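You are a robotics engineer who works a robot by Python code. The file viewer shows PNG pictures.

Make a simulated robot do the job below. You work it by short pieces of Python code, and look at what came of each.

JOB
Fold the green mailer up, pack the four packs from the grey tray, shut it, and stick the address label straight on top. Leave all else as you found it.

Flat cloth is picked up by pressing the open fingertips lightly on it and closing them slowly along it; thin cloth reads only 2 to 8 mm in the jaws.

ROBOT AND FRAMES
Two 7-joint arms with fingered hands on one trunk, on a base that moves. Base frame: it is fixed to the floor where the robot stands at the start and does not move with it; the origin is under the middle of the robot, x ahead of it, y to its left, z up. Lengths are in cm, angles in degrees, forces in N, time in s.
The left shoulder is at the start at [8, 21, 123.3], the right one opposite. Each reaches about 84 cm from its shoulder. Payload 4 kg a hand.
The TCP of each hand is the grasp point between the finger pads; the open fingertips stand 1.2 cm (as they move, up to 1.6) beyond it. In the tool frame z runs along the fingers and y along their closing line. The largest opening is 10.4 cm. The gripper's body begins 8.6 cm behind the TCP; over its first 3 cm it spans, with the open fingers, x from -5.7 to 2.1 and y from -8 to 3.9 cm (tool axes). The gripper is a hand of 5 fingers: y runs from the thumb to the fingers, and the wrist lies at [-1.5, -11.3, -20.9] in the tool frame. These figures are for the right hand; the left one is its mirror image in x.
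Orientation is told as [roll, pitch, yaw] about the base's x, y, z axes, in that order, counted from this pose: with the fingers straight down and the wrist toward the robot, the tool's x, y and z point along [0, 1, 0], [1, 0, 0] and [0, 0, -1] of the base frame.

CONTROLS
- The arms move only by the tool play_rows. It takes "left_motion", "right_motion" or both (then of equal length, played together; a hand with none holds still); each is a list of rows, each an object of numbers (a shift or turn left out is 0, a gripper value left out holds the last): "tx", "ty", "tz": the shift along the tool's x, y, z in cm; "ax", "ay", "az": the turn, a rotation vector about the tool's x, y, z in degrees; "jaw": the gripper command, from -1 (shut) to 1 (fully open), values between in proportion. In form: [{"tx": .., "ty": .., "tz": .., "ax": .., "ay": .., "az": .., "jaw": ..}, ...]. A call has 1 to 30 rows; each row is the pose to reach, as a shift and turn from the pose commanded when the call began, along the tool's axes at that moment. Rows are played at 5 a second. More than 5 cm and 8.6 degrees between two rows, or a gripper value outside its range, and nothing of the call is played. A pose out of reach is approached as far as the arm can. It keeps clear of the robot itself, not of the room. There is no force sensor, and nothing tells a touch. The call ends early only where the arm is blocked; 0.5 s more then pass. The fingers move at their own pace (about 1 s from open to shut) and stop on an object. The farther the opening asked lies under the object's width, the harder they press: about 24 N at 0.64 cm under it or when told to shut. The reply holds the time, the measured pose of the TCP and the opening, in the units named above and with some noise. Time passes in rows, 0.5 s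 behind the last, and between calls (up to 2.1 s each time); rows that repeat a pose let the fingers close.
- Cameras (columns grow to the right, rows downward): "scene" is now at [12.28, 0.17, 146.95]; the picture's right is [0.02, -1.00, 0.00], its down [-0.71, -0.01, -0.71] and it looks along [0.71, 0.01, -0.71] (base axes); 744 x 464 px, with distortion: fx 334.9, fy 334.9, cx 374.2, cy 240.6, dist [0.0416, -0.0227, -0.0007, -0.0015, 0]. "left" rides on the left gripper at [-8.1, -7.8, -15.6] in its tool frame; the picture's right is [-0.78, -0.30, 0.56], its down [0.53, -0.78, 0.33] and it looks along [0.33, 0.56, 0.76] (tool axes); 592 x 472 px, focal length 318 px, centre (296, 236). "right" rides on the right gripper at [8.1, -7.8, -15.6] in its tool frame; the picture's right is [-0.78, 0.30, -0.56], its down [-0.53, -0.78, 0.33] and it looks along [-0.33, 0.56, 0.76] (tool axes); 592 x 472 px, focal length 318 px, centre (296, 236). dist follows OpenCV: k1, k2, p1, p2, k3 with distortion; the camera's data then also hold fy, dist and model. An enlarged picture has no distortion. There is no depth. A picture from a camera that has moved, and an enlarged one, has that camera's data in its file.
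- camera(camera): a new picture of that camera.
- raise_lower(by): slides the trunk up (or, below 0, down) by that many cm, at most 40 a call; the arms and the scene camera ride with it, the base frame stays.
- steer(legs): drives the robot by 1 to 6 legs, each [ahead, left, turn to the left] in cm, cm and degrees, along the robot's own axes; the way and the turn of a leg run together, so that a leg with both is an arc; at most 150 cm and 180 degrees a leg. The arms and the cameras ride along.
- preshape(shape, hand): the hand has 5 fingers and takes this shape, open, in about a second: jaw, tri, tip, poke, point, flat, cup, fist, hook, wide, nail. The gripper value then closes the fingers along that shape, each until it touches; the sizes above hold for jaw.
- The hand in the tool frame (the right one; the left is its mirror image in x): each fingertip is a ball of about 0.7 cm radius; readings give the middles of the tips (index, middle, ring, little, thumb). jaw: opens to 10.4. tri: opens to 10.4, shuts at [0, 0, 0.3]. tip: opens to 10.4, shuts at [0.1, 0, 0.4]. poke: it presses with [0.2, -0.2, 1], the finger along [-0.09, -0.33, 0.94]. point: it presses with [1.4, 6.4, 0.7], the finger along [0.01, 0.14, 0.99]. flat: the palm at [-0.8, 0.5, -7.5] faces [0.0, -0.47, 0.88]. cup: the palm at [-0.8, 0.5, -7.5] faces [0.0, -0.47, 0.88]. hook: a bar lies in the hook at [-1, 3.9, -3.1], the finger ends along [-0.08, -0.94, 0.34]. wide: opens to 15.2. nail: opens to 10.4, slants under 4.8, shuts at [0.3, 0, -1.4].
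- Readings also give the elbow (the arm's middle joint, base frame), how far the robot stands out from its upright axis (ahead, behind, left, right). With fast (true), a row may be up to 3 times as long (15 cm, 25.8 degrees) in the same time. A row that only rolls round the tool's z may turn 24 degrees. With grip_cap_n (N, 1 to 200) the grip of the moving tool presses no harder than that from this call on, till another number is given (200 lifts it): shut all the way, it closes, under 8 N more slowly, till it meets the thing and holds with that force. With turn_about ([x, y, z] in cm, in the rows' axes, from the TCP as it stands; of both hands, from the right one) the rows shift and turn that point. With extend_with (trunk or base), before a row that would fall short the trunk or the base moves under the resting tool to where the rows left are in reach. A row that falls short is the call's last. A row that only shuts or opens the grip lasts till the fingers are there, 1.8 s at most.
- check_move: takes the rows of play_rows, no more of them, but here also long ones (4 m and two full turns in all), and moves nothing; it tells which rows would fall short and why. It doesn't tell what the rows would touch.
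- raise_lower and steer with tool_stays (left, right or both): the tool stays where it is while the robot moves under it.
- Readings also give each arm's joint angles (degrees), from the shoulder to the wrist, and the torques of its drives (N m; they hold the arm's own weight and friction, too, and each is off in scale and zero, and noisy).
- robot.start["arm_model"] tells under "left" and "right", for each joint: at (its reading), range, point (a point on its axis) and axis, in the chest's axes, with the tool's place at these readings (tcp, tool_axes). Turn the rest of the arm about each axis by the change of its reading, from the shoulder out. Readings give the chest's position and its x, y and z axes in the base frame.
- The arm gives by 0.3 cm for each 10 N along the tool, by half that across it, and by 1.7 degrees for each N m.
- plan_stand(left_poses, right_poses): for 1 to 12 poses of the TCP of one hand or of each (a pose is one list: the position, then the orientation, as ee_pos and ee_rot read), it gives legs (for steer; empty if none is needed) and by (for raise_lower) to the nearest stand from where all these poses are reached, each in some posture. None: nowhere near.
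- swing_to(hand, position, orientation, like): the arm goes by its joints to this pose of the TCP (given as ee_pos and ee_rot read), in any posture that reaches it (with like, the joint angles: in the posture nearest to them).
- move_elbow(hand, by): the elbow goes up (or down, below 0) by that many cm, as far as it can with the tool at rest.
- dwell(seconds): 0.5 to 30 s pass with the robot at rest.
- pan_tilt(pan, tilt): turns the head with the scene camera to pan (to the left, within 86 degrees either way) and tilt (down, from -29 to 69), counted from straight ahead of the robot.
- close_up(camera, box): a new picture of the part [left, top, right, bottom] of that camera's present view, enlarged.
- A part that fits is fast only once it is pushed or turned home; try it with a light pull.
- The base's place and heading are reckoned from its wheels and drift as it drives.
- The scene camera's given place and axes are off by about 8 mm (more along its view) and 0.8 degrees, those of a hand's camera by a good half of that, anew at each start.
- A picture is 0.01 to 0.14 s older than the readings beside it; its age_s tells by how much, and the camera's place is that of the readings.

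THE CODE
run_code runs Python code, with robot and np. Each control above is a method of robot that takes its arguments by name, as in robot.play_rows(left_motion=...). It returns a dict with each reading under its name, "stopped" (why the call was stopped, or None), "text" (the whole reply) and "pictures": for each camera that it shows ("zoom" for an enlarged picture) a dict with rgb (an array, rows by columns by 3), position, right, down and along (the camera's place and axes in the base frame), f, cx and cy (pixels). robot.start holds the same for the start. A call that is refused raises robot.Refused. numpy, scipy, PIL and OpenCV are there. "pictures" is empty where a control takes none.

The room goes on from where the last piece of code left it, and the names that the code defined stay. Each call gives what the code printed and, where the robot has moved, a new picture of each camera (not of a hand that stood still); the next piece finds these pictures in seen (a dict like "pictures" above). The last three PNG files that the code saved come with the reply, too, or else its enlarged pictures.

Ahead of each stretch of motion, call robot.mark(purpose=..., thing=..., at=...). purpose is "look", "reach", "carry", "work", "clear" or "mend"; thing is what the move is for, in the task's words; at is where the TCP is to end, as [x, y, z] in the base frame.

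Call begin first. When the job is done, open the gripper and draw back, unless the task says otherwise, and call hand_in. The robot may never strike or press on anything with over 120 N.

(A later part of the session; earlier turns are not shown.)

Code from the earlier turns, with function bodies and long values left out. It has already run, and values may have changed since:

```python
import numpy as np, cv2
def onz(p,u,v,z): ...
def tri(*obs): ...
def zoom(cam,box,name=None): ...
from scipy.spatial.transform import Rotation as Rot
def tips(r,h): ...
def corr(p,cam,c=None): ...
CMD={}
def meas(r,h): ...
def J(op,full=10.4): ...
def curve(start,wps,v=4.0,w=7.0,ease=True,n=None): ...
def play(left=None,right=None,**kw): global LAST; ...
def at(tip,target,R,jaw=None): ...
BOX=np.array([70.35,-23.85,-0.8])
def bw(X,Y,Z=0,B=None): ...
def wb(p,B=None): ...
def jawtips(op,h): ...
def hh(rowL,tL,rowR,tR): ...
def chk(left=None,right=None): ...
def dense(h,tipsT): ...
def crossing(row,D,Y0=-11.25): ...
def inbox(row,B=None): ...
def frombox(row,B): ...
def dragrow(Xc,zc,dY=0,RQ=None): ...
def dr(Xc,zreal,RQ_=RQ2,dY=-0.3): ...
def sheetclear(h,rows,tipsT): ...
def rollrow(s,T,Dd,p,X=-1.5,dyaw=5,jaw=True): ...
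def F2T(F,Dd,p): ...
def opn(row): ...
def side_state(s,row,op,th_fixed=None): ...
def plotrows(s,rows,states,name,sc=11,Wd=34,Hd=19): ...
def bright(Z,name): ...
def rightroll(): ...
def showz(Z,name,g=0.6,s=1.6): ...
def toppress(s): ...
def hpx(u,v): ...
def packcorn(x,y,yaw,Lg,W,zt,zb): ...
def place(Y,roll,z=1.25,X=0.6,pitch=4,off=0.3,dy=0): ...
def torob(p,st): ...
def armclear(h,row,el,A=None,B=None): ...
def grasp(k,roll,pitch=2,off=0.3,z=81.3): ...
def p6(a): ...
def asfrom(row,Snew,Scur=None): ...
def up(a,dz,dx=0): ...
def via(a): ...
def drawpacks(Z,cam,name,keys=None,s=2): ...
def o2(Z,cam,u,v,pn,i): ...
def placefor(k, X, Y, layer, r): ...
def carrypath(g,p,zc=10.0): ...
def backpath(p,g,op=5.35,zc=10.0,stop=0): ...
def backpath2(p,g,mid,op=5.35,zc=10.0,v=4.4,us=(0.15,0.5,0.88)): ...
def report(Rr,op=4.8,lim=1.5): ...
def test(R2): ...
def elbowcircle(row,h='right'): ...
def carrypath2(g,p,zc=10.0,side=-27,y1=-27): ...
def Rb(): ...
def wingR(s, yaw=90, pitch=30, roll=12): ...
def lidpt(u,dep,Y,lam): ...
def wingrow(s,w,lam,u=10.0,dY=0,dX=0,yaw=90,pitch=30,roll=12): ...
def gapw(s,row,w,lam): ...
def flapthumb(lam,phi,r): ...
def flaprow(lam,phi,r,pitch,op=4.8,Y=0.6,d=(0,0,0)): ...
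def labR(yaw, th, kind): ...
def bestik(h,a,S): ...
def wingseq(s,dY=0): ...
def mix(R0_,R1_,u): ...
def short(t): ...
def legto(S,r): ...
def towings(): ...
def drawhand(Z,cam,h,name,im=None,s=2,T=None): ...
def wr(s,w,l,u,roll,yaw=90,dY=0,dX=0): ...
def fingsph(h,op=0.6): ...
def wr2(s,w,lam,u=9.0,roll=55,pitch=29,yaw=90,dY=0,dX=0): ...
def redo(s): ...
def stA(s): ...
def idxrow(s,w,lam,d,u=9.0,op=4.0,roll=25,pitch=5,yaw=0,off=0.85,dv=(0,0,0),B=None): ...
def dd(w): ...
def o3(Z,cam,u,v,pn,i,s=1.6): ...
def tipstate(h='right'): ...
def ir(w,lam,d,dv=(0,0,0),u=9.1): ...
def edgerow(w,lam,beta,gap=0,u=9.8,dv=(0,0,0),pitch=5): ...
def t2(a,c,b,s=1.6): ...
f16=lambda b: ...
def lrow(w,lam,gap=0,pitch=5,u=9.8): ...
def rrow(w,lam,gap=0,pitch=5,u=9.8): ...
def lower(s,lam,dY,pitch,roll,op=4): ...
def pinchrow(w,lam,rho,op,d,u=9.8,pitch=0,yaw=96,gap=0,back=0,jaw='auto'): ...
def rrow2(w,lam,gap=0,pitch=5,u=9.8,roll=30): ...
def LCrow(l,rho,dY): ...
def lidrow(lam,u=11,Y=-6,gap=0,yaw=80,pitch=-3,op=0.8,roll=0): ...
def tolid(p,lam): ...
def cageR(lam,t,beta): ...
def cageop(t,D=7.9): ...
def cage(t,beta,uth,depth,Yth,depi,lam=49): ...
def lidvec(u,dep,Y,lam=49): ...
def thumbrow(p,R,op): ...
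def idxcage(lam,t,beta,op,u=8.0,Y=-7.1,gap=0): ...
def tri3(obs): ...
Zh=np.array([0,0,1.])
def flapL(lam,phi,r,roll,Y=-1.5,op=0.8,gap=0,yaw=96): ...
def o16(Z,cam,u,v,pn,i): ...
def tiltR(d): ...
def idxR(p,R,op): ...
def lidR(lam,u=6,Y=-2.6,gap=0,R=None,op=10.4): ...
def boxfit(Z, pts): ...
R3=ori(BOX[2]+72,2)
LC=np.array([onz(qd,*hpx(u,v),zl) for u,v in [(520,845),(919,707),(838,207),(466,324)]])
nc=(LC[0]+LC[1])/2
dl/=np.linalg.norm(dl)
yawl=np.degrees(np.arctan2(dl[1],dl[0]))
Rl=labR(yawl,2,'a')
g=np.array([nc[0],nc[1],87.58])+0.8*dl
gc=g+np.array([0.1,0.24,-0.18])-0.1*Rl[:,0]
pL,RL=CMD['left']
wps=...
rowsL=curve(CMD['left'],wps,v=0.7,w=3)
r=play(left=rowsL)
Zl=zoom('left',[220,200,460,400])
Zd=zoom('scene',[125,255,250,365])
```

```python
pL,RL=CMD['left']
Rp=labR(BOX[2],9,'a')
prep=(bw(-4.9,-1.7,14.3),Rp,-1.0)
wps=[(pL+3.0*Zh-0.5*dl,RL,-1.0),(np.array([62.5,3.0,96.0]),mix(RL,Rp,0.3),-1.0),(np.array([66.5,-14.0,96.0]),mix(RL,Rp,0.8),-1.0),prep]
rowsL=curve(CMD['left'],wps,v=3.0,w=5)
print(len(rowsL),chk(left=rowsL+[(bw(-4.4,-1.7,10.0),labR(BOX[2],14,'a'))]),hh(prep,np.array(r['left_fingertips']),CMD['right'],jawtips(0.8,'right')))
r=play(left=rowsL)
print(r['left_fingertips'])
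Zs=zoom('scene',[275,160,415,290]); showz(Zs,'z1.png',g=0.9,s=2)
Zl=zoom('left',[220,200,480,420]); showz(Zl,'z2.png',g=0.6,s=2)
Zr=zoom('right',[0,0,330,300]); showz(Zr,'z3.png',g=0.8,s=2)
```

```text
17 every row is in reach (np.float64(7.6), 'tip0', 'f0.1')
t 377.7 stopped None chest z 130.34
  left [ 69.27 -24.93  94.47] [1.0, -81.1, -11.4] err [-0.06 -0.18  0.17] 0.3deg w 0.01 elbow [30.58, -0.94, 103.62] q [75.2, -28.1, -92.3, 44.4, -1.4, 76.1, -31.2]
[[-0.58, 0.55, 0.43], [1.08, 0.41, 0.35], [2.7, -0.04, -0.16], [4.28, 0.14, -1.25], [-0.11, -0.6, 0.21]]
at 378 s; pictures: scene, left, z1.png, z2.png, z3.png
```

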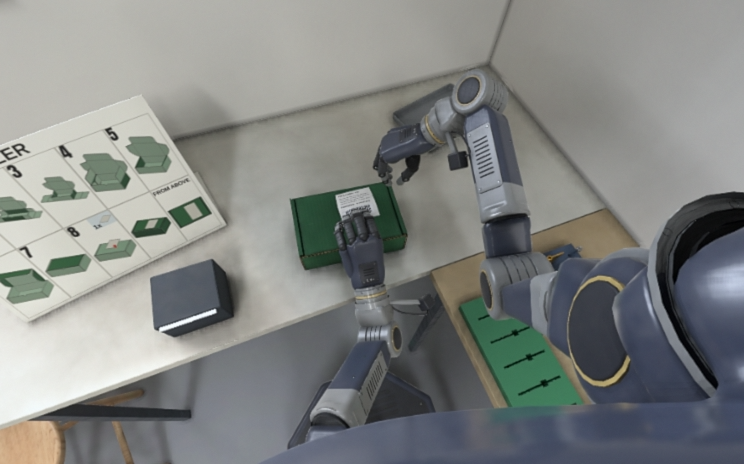

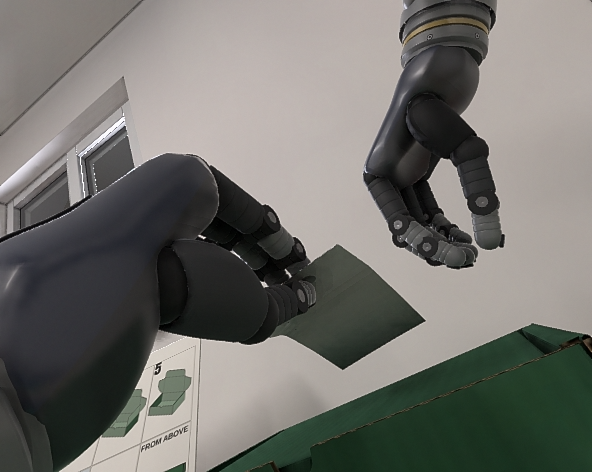

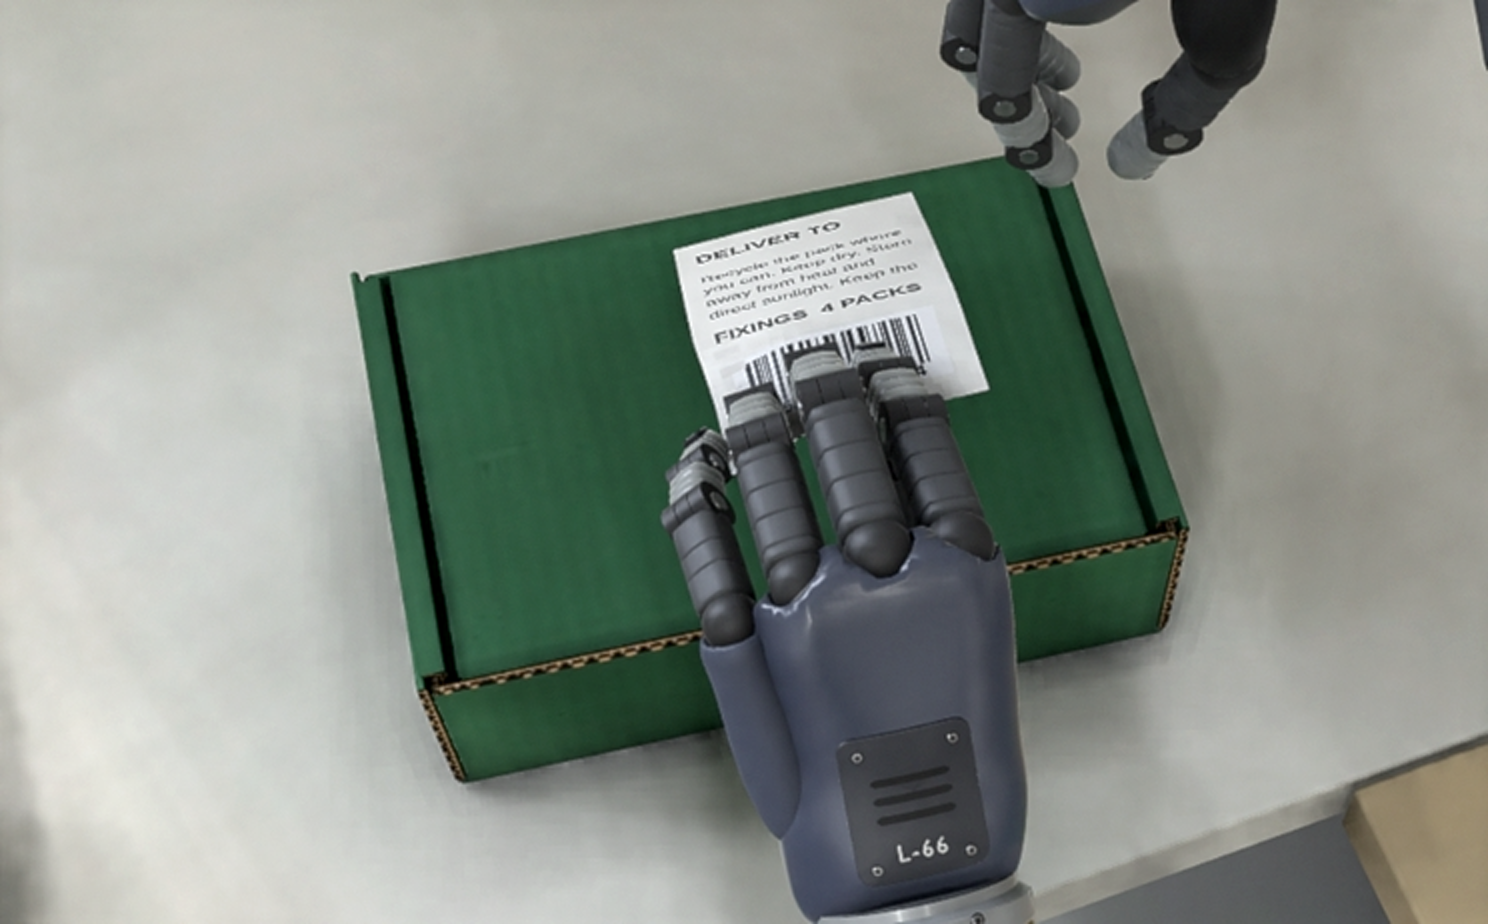

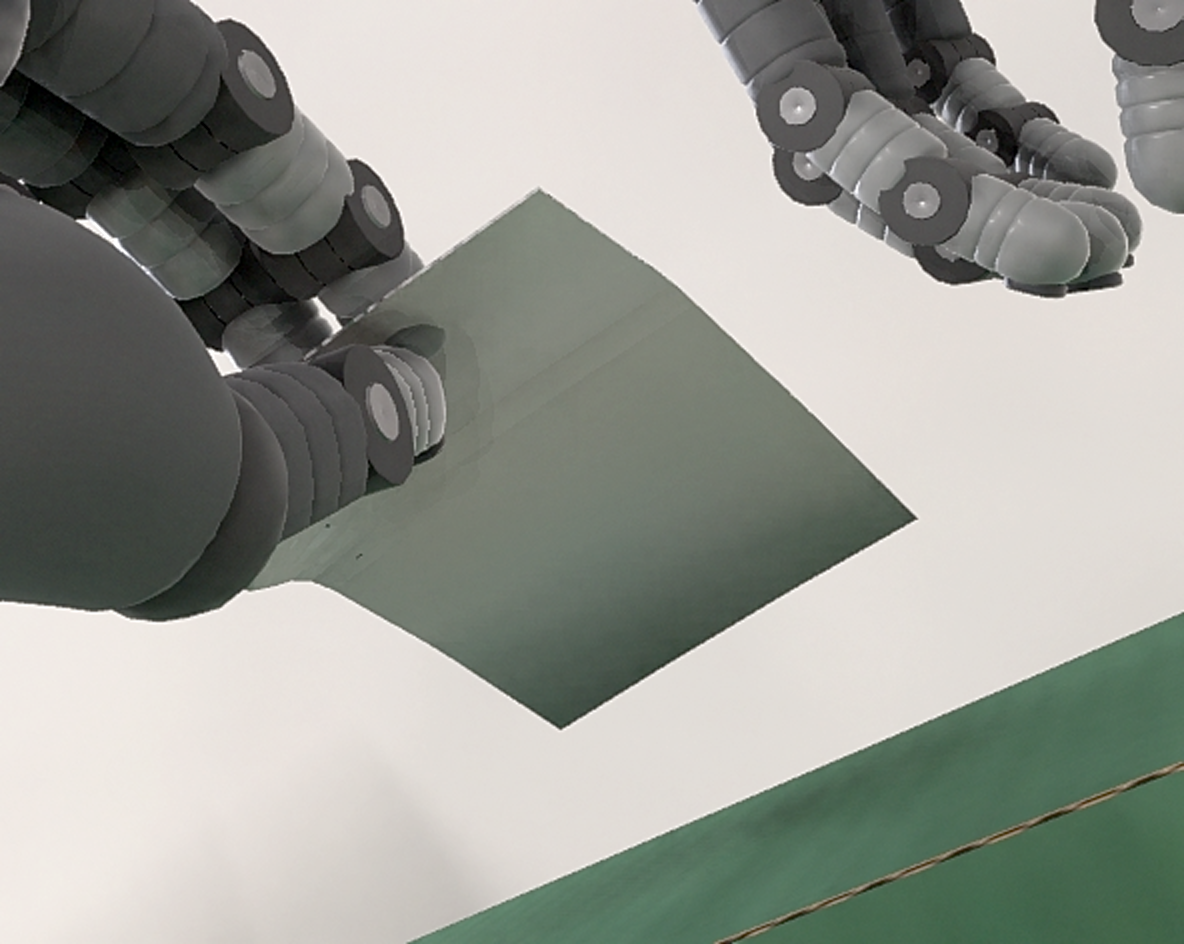

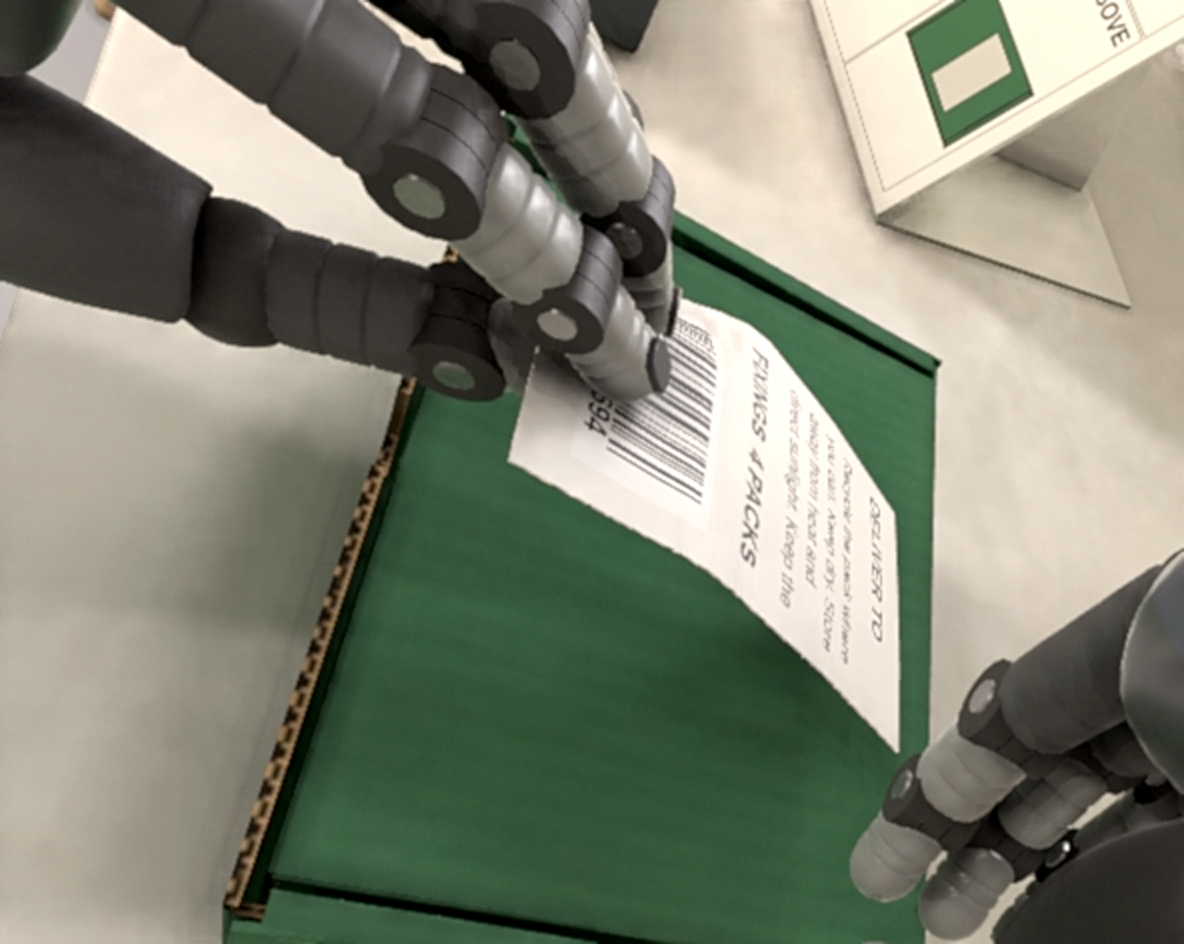

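```python
qs,ql,qr=corr(Zs,'scene'),corr(Zl,'left'),corr(Zr,'right')
B1=boxfit(Zs,[(352,274,7.45,11.6,7.35),(418,690,-7.45,11.6,7.35),(1188,529,-7.45,-11.6,7.35),(463,781,-7.45,11.5,0),(1163,630,-7.45,-11.5,0)])
print('lid back edge',[wb(onz(qs,*hpx(u,v),87.35)).round(2).tolist() for u,v in [(392,274),(700,209),(1000,157)]])
print('front edge',[wb(onz(qs,*hpx(u,v),87.2)).round(2).tolist() for u,v in [(440,690),(690,637),(1015,568),(1170,535)]])
print('left edge',[wb(onz(qs,*hpx(u,v),87.35)).round(2).tolist() for u,v in [(352,274),(417,686)]],'right',[wb(onz(qs,*hpx(u,v),87.35)).round(2).tolist() for u,v in [(1075,188),(1188,524)]])
print('R cam box',[wb(onz(qr,*hpx(u,v),87.3)).round(2).tolist() for u,v in [(941,361),(930,740),(226,908),(400,395),(680,212)]])
P={}
for n,a,b,c in [('FR',(913,193),(917,518),(899,752)),('FL',(673,249),(561,729),(896,513)),('NR',(989,390),(539,188),(509,461))]:
    p,e=tri((qs,*hpx(*a)),(ql,*hpx(*b)),(qr,*hpx(*c)));P[n]=p
    print(n,wb(p).round(2),e,'s+l',wb(tri((qs,*hpx(*a)),(ql,*hpx(*b)))[0]).round(2),'l+r',wb(tri((qr,*hpx(*c)),(ql,*hpx(*b)))[0]).round(2))
print(np.linalg.norm(P['FR']-P['FL']),np.linalg.norm(P['FR']-P['NR']))
print('TCP',wb(meas(r,'left')[0]))
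```

```text
[ 74.57 -23.99 -10.62] 0.16
lid back edge [[7.3, 10.47, 7.35], [7.56, 0.44, 7.35], [7.37, -9.57, 7.35]]
front edge [[-7.49, 11.08, 7.2], [-7.49, 3.68, 7.2], [-7.48, -6.24, 7.2], [-7.48, -11.09, 7.2]]
left edge [[7.59, 11.71, 7.35], [-7.29, 11.69, 7.35]] right [[5.59, -11.64, 7.35], [-7.31, -11.69, 7.35]]
R cam box [[7.58, 11.89, 7.3], [7.52, -3.22, 7.3], [-7.52, -11.11, 7.3], [-7.58, 1.18, 7.3], [-2.23, 11.96, 7.3]]
FR [ 4.44 -5.8  10.41] [0.13, 0.08, 0.11] s+l [ 4.39 -5.84 10.37] l+r [ 4.55 -5.7  10.37]
FL [4.43 1.77 9.84] [0.08, 0.06, 0.08] s+l [4.42 1.74 9.8 ] l+r [4.5  1.87 9.8 ]
NR [-5.78 -5.5  14.98] [0.14, 0.06, 0.11] s+l [-5.87 -5.55 14.93] l+r [-5.69 -5.42 14.99]
7.589547905926336 11.195752571542766
TCP [-4.93 -1.88 14.47]
at 378 s; pictures: none, as the robot has not moved
```

```python
BOX[:]=B1;Xh=Rb()@np.array([1.,0,0]);Yh=Rb()@np.array([0,1.,0])
pm,Rm=meas(r,'left');pL,RL=CMD['left']
Rr=Rot.from_rotvec(Xh*np.radians(4.3)).as_matrix()
Pn={k:pm+Rr@(v-pm) for k,v in P.items()};print({k:wb(v).round(2).tolist() for k,v in Pn.items()})
fc=wb((Pn['FR']+Pn['FL'])/2)
d=np.array([5.55,-1.9,7.33+0.55])-fc;print(d)
hov=(pL+d[0]*Xh+d[1]*Yh+d[2]*Zh,Rr@RL,-1.0)
rowsL=curve(CMD['left'],[hov],v=0.8,w=2)
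print(len(rowsL),chk(left=rowsL))
r=play(left=rowsL)
Zs=zoom('scene',[275,160,415,290]); showz(Zs,'z1.png',g=0.9,s=2)
Zl=zoom('left',[220,200,480,420]); showz(Zl,'z2.png',g=0.6,s=2)
Zr=zoom('right',[0,0,330,300]); showz(Zr,'z3.png',g=0.8,s=2)
```

```text
{'FR': [4.32, -5.5, 10.13], 'FL': [4.31, 2.09, 10.13], 'NR': [-5.9, -5.55, 14.7]}
[ 1.23 -0.2  -2.25]
5 every row is in reach
t 379.2 stopped None chest z 130.34
  left [ 70.45 -25.37  92.25] [25.6, -80.1, -36.1] err [-0.05 -0.2   0.2 ] 0.2deg w 0.01 elbow [33.04, -2.06, 103.77] q [85.2, -28.1, -96.9, 35.9, -7.0, 78.8, -31.5]
at 379 s; pictures: scene, left, z1.png, z2.png, z3.png
```

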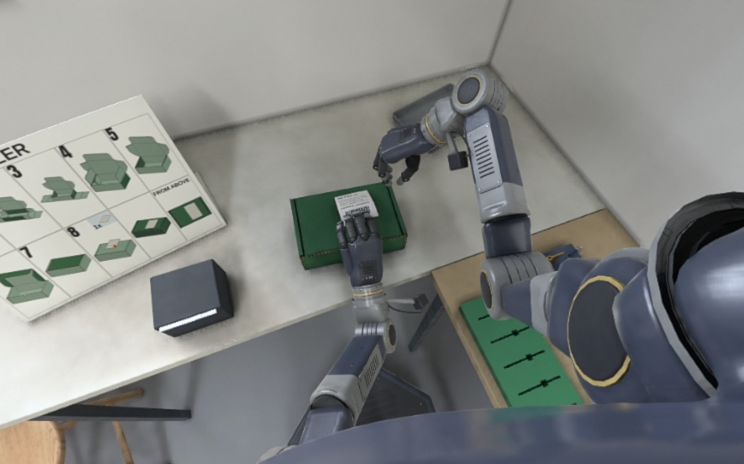

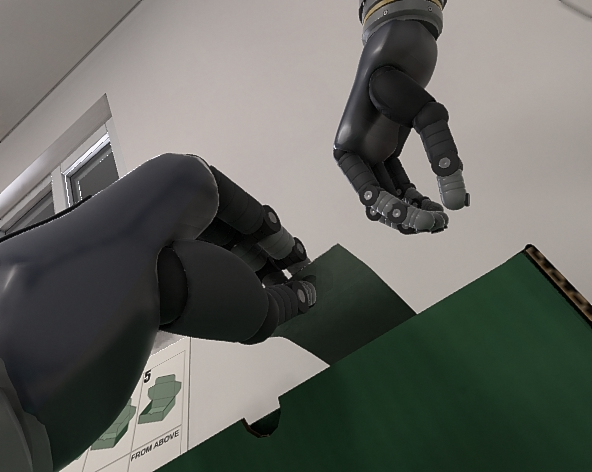

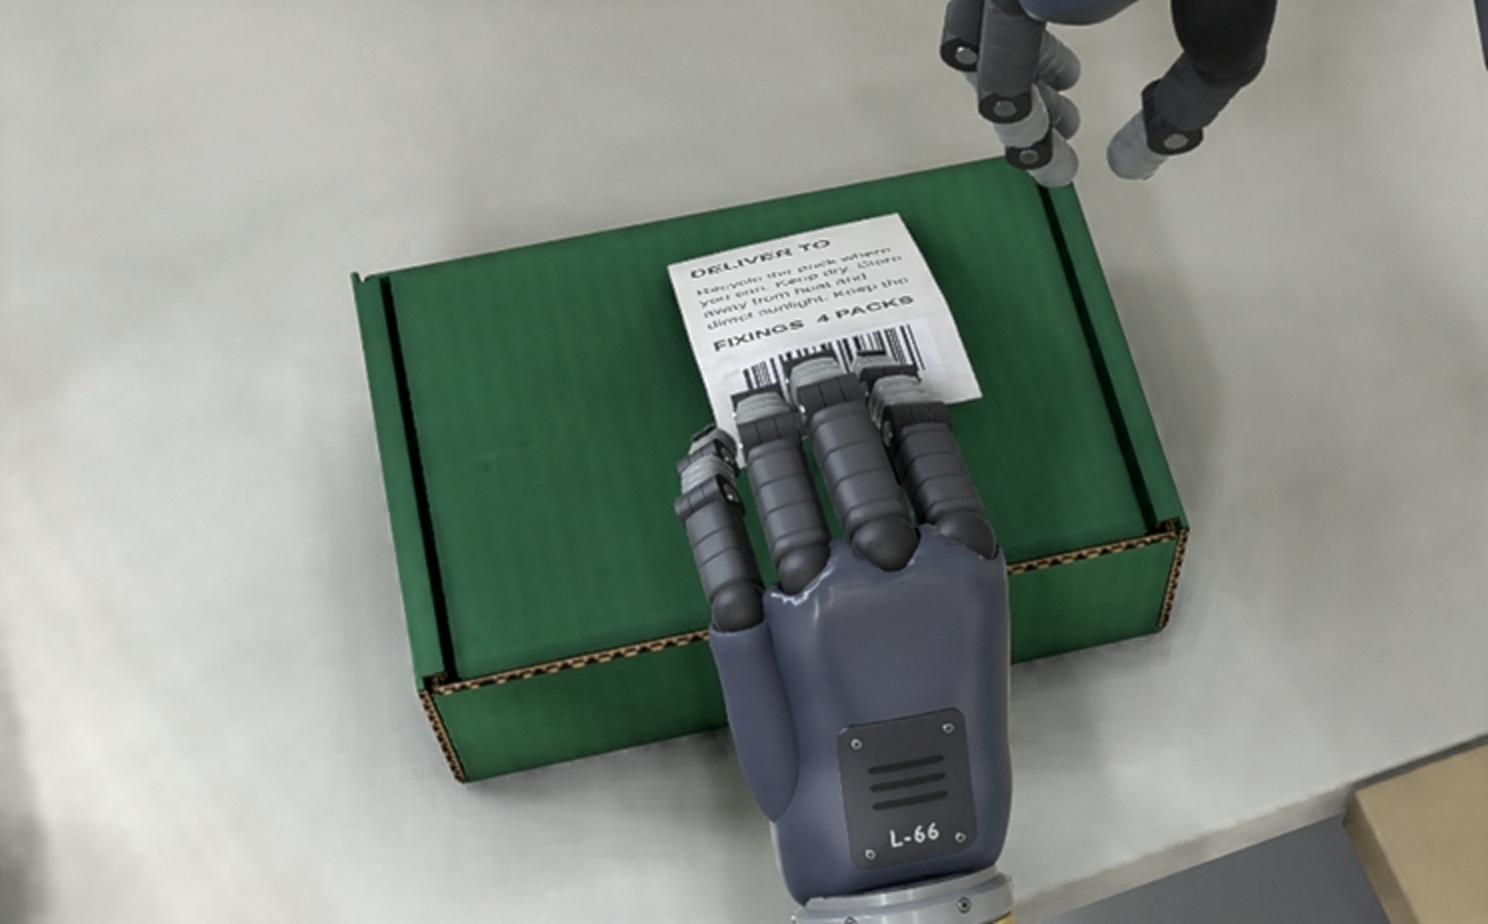

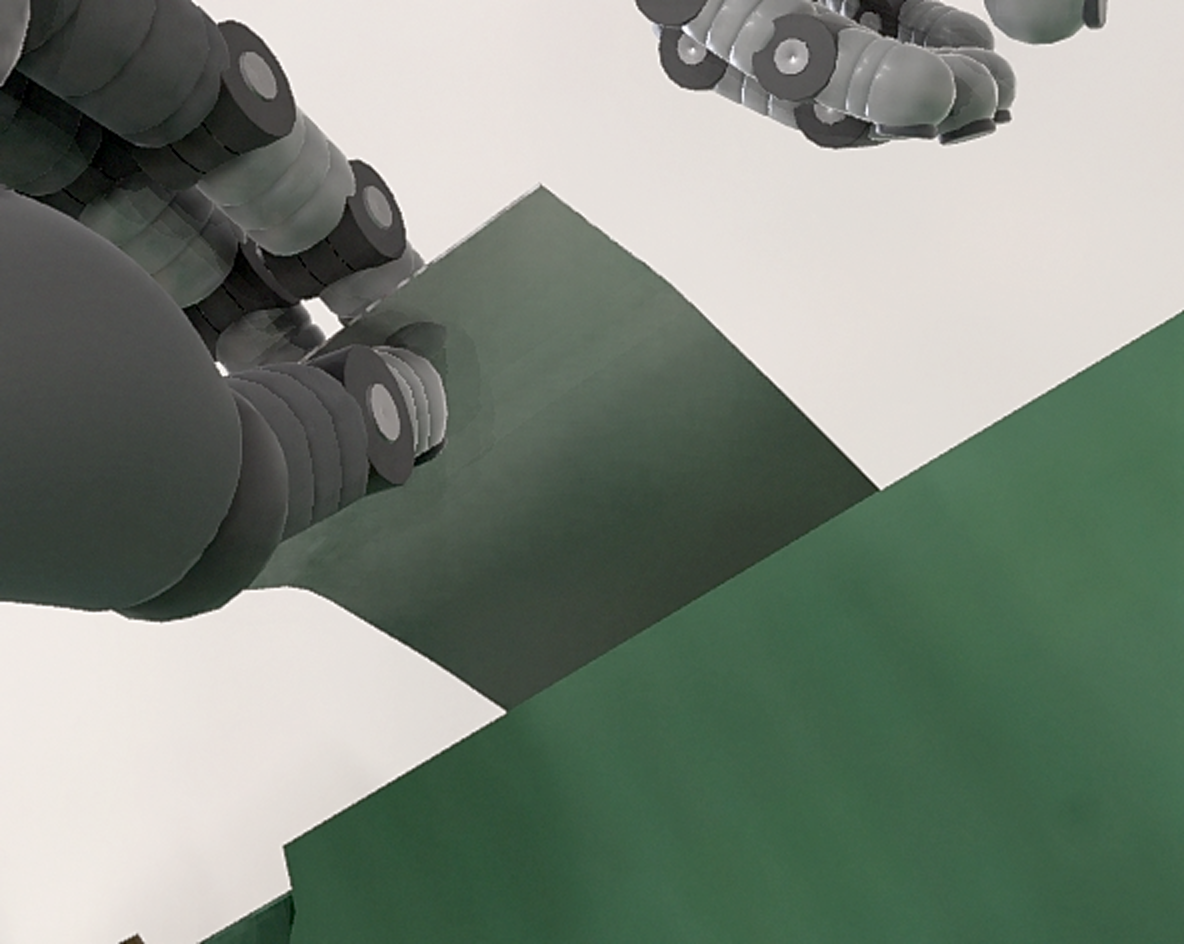

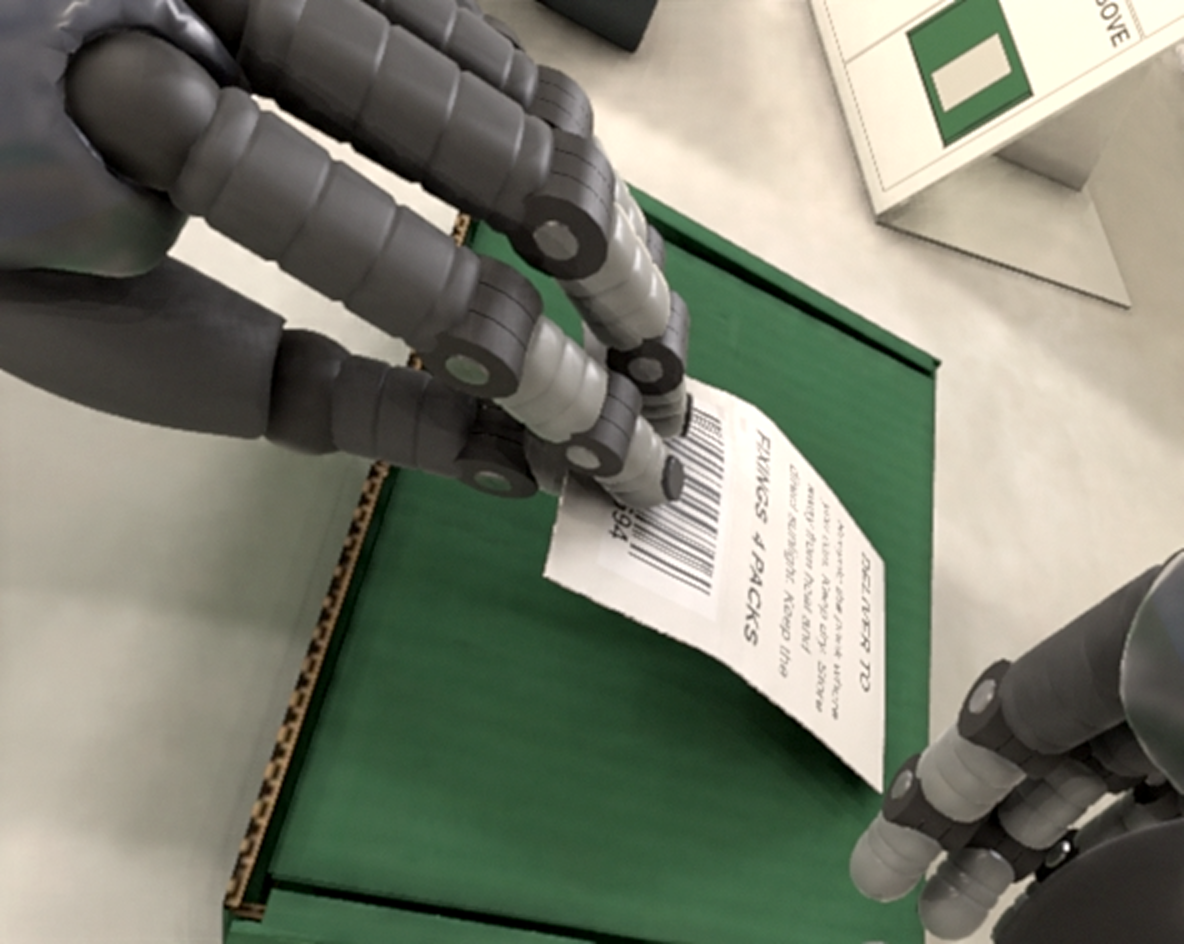

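```python
qs,ql,qr=corr(Zs,'scene'),corr(Zl,'left'),corr(Zr,'right')
P={}
for n,a,c in [('FR',(898,214),(881,792)),('FL',(668,265),(884,560)),('NR',(982,398),(544,575))]:
    p,e=tri((qs,*hpx(*a)),(qr,*hpx(*c)));P[n]=p;print(n,wb(p).round(2),e)
print('TCP',wb(meas(r,'left')[0]),'tips',np.round([wb(p) for p in tips(r,'left')],2).tolist())
# thumb joint caps
print('IP',wb(tri((ql,*hpx(384,410)),(qr,*hpx(493,483)))[0]).round(2),'MCP',wb(tri((ql,*hpx(235,510)),(qr,*hpx(305,390)))[0]).round(2))
pm,Rm=meas(r,'left');print('IP tool',Rm.T@(tri((ql,*hpx(384,410)),(qr,*hpx(493,483)))[0]-pm),'MCP',Rm.T@(tri((ql,*hpx(235,510)),(qr,*hpx(305,390)))[0]-pm))
```

```text
FR [ 5.34 -5.67  8.03] [0.04, 0.04]
FL [5.21 1.86 7.83] [0.03, 0.03]
NR [-4.67 -5.75 12.62] [0.11, 0.11]
TCP [-3.8  -2.12 12.25] tips [[-3.32, -2.88, 12.7], [-3.33, -0.98, 12.54], [-3.95, 0.58, 12.44], [-5.05, 1.98, 13.03], [-3.59, -2.15, 11.68]]
IP [-5.64 -3.   11.06] MCP [-8.87 -2.32 10.28]
IP tool [-0.98 -1.39 -1.65] MCP [-0.37 -2.72 -4.71]
at 379 s; pictures: none, as the robot has not moved
```

```python
pL,RL=CMD['left'];off=pL-pm
Rz=Rot.from_euler('z',-0.6,degrees=True).as_matrix()
def RLp(dth): return Rot.from_rotvec(Yh*np.radians(dth)).as_matrix()@Rz@RL
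w1=(bw(-3.45,-2.03,11.65)+off,RLp(0),-1.0)
w2=(bw(-3.9,-2.03,10.85)+off,RLp(5),-1.0)
w3=(bw(-4.3,-2.03,10.05)+off,RLp(11),-1.0)
rowsL=[((pL+w1[0])/2+0.1*Xh,RLp(0),-1.0),w1]+curve(w1,[w2,w3],n=6,ease=False)
def pinR(X,Y,z,R=None,op=0.8): return at(jawtips(op,'right')[0],bw(X,Y,z)+[0.05,0.21,0],R3 if R is None else R,J(op))
rowsR=curve(CMD['right'],[pinR(3.1,-0.8,11.5)],n=8)
print(chk(left=rowsL,right=rowsR),hh(w3,np.array(r['left_fingertips']),pinR(3.1,-0.8,7.9),jawtips(0.8,'right')))
robot.mark(purpose='carry',thing='address label',at=[float(v) for v in w3[0]])
r=play(left=rowsL,right=rowsR)
Zs=zoom('scene',[305,170,395,255]); showz(Zs,'z1.png',g=0.9,s=2)
Zl=zoom('left',[220,200,480,420]); showz(Zl,'z2.png',g=0.6,s=1.6)
Zr=zoom('right',[0,100,400,420]); showz(Zr,'z3.png',g=0.8,s=2)
```

```text
every row is in reach (np.float64(4.5), 'tip0', 'th0.3')
t 381.8 stopped None chest z 130.34
  left [ 70.   -25.21  90.05] [12.0, -69.7, -23.5] err [-0.03 -0.21  0.2 ] 0.2deg w 0.01 elbow [29.92, -0.95, 103.87] q [71.8, -28.3, -87.3, 47.0, 0.2, 64.1, -34.2]
  right [ 77.59 -26.5   91.86] [-0.1, -2.2, 61.2] err [ 0.08 -0.08 -0.  ] 0.3deg w 0.94 elbow [44.1, -36.63, 103.34] q [15.8, 30.0, -20.8, 75.6, 45.2, -85.2, -61.6]
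at 382 s; pictures: scene, right, left, z1.png, z2.png, z3.png
```

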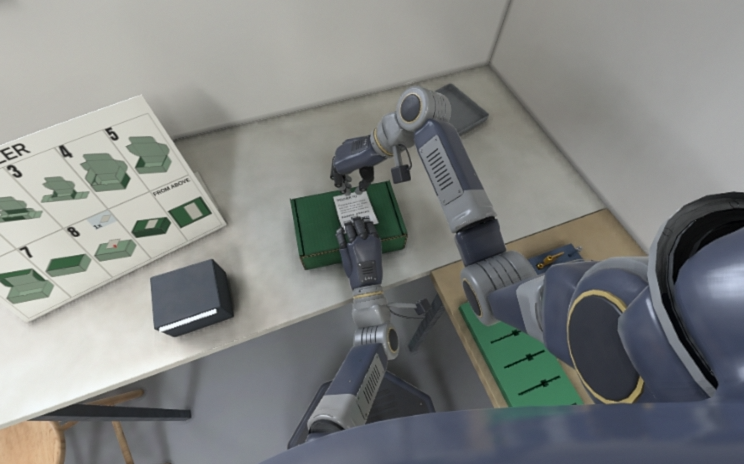

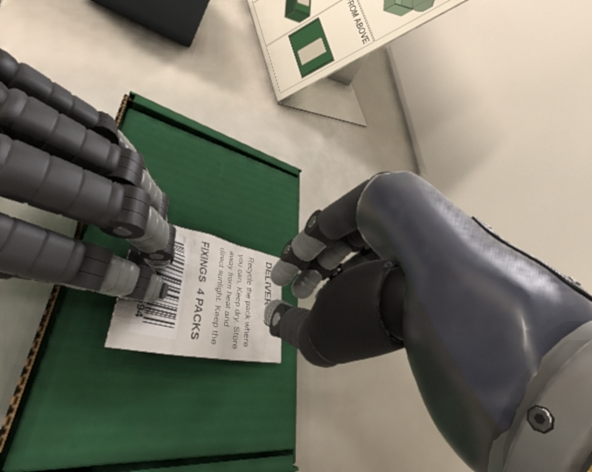

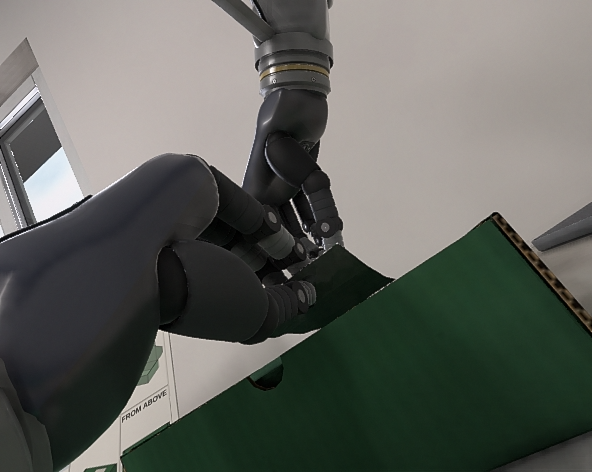

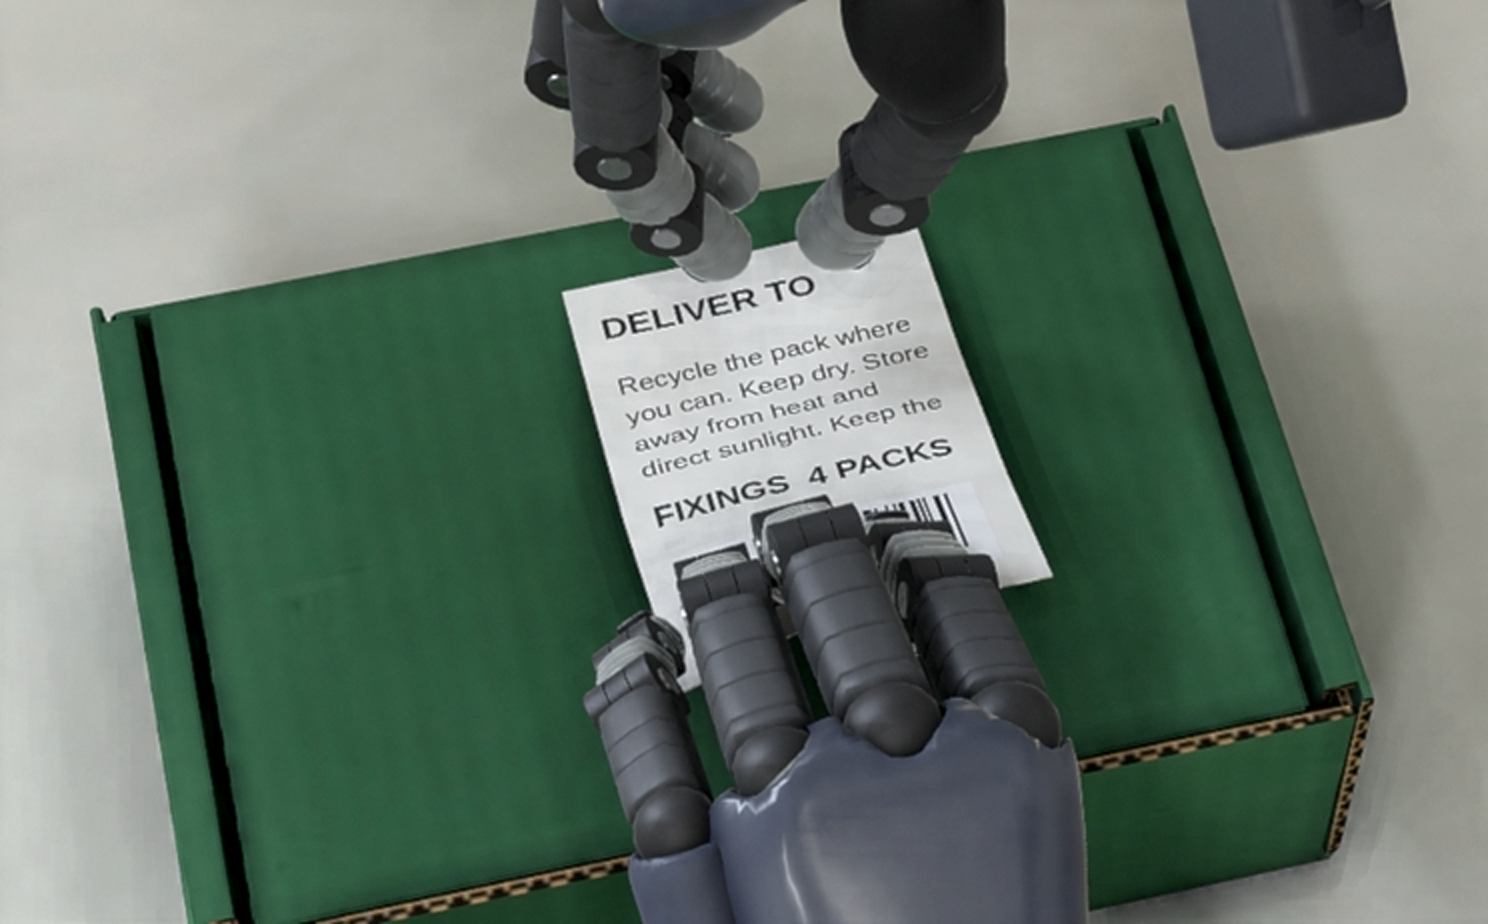

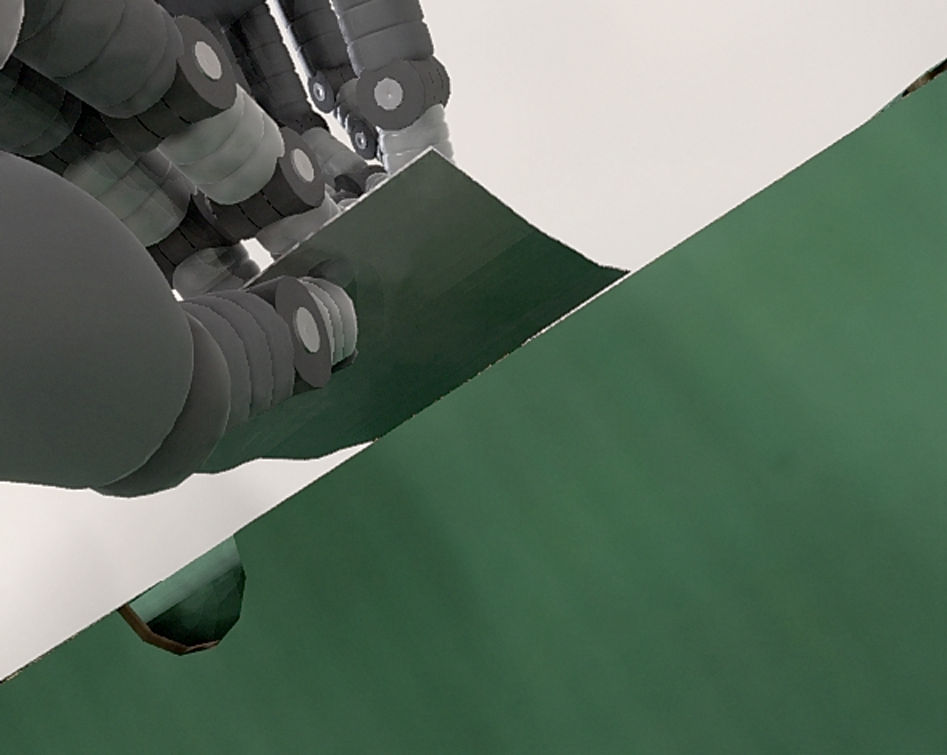

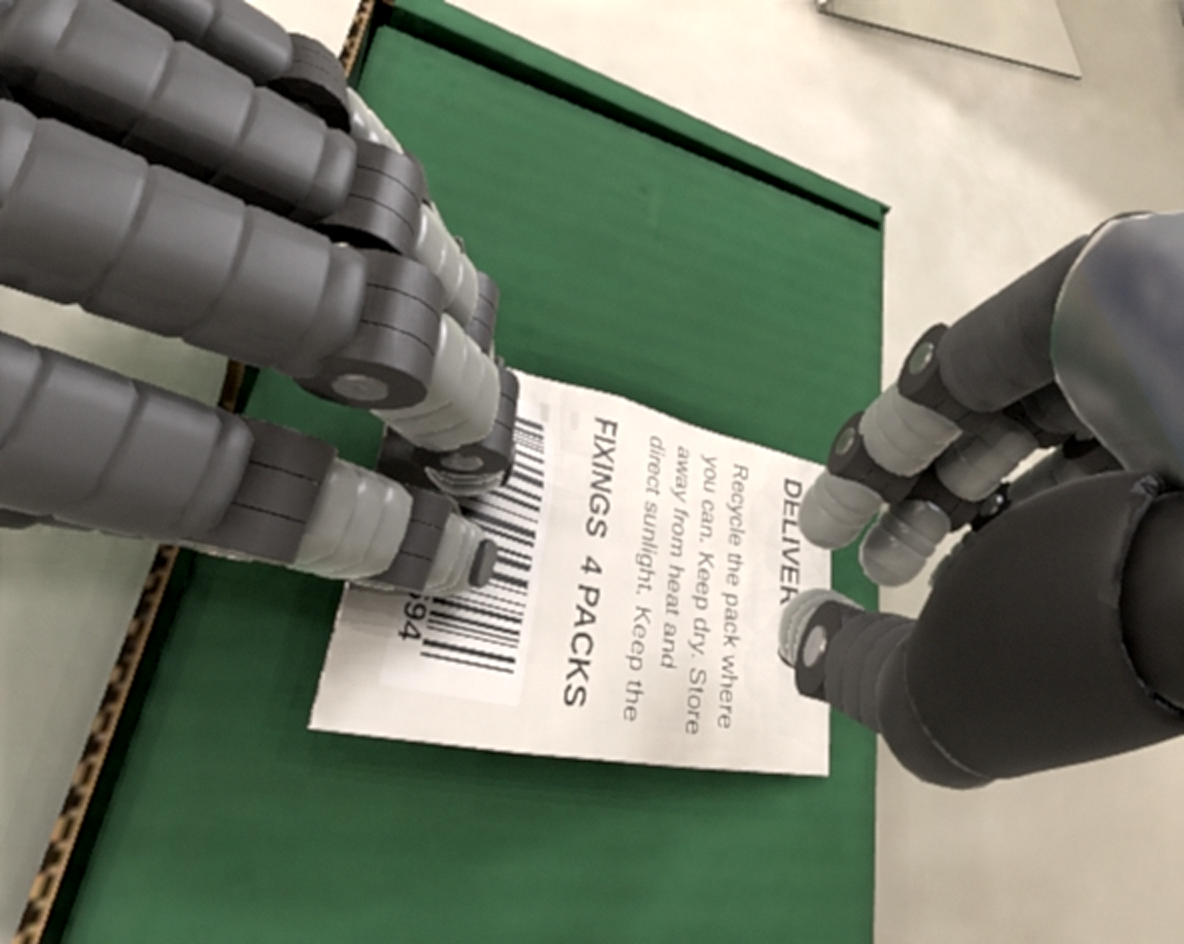

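```python
qs,qr=corr(Zs,'scene'),corr(Zr,'right')
f=lambda q,u,v,z=87.38: wb(onz(q,*hpx(u,v),z)).round(2)
print('scene: FL',f(qs,562,292),'FR',f(qs,919,229),'lid back',f(qs,150,312),f(qs,600,222),f(qs,1126,124),'left edge',f(qs,93,309),'right',f(qs,1171,106),f(qs,1372,700))
print('right: FR',f(qr,829,776),'edge pt',f(qr,831,570),'lid back',f(qr,885,235),f(qr,879,600),f(qr,873,930))
print('NR',wb(tri((qs,*hpx(1053,576)),(qr,*hpx(309,728)))[0]).round(2))
```

```text
scene: FL [5.66 2.09 7.38] FR [ 5.53 -5.55  7.38] lid back [ 7.13 10.52  7.38] [7.25 0.98 7.38] [  7.2  -10.52   7.38] left edge [ 7.47 11.66  7.38] right [  7.45 -11.59   7.38] [ -7.61 -11.67   7.38]
right: FR [ 5.92 -5.42  7.38] edge pt [ 5.74 -0.54  7.38] lid back [ 7.21 10.55  7.38] [ 7.24 -1.07  7.38] [ 7.25 -8.56  7.38]
NR [-5.13 -5.67 10.47]
at 382 s; pictures: none, as the robot has not moved
```

```python
pL,RL=CMD['left'];cc=bw(1.0,-1.8,7.4)
def rotabout(a):
    Rz=Rot.from_euler('z',a,degrees=True).as_matrix();return (cc+Rz@(pL-cc)-0.05*Xh*(a/-1.4),Rz@RL,-1.0)
rowsL=[rotabout(-0.7),rotabout(-1.4)]
rowsR=[pinR(3.1,-0.8,z) for z in (10.9,10.0,9.2,8.6,8.15,7.88)]
robot.mark(purpose='work',thing='address label',at=[float(v) for v in rowsR[-1][0]])
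r=play(left=rowsL,right=rowsR)
print(np.round([wb(p) for p in tips(r,'right')],2).tolist())
Zs=zoom('scene',[305,170,395,255]); showz(Zs,'z1.png',g=0.9,s=2)
Zl=zoom('left',[220,200,480,420]); showz(Zl,'z2.png',g=0.6,s=1.6)
Zr=zoom('right',[0,100,400,420]); showz(Zr,'z3.png',g=0.8,s=2)
```

```text
t 383.5 stopped None chest z 130.25
  left [ 69.91 -25.03  89.95] [12.3, -69.5, -24.9] err [-0.09 -0.17  0.1 ] 0.2deg w 0.01 elbow [30.05, -0.22, 103.81] q [70.2, -27.2, -86.8, 48.4, 0.5, 62.7, -33.3]
  right [ 77.55 -26.55  88.49] [-0.2, -2.2, 61.2] err [ 0.04 -0.13  0.25] 0.3deg w 0.98 elbow [43.28, -36.34, 103.24] q [15.6, 28.3, -20.8, 71.3, 45.0, -80.7, -65.5]
[[3.23, -0.74, 8.21], [4.78, -1.29, 8.14], [6.45, -1.75, 8.51], [7.95, -2.02, 9.77], [2.94, -3.08, 8.13]]
at 383 s; pictures: scene, right, z1.png, z2.png, z3.png
```

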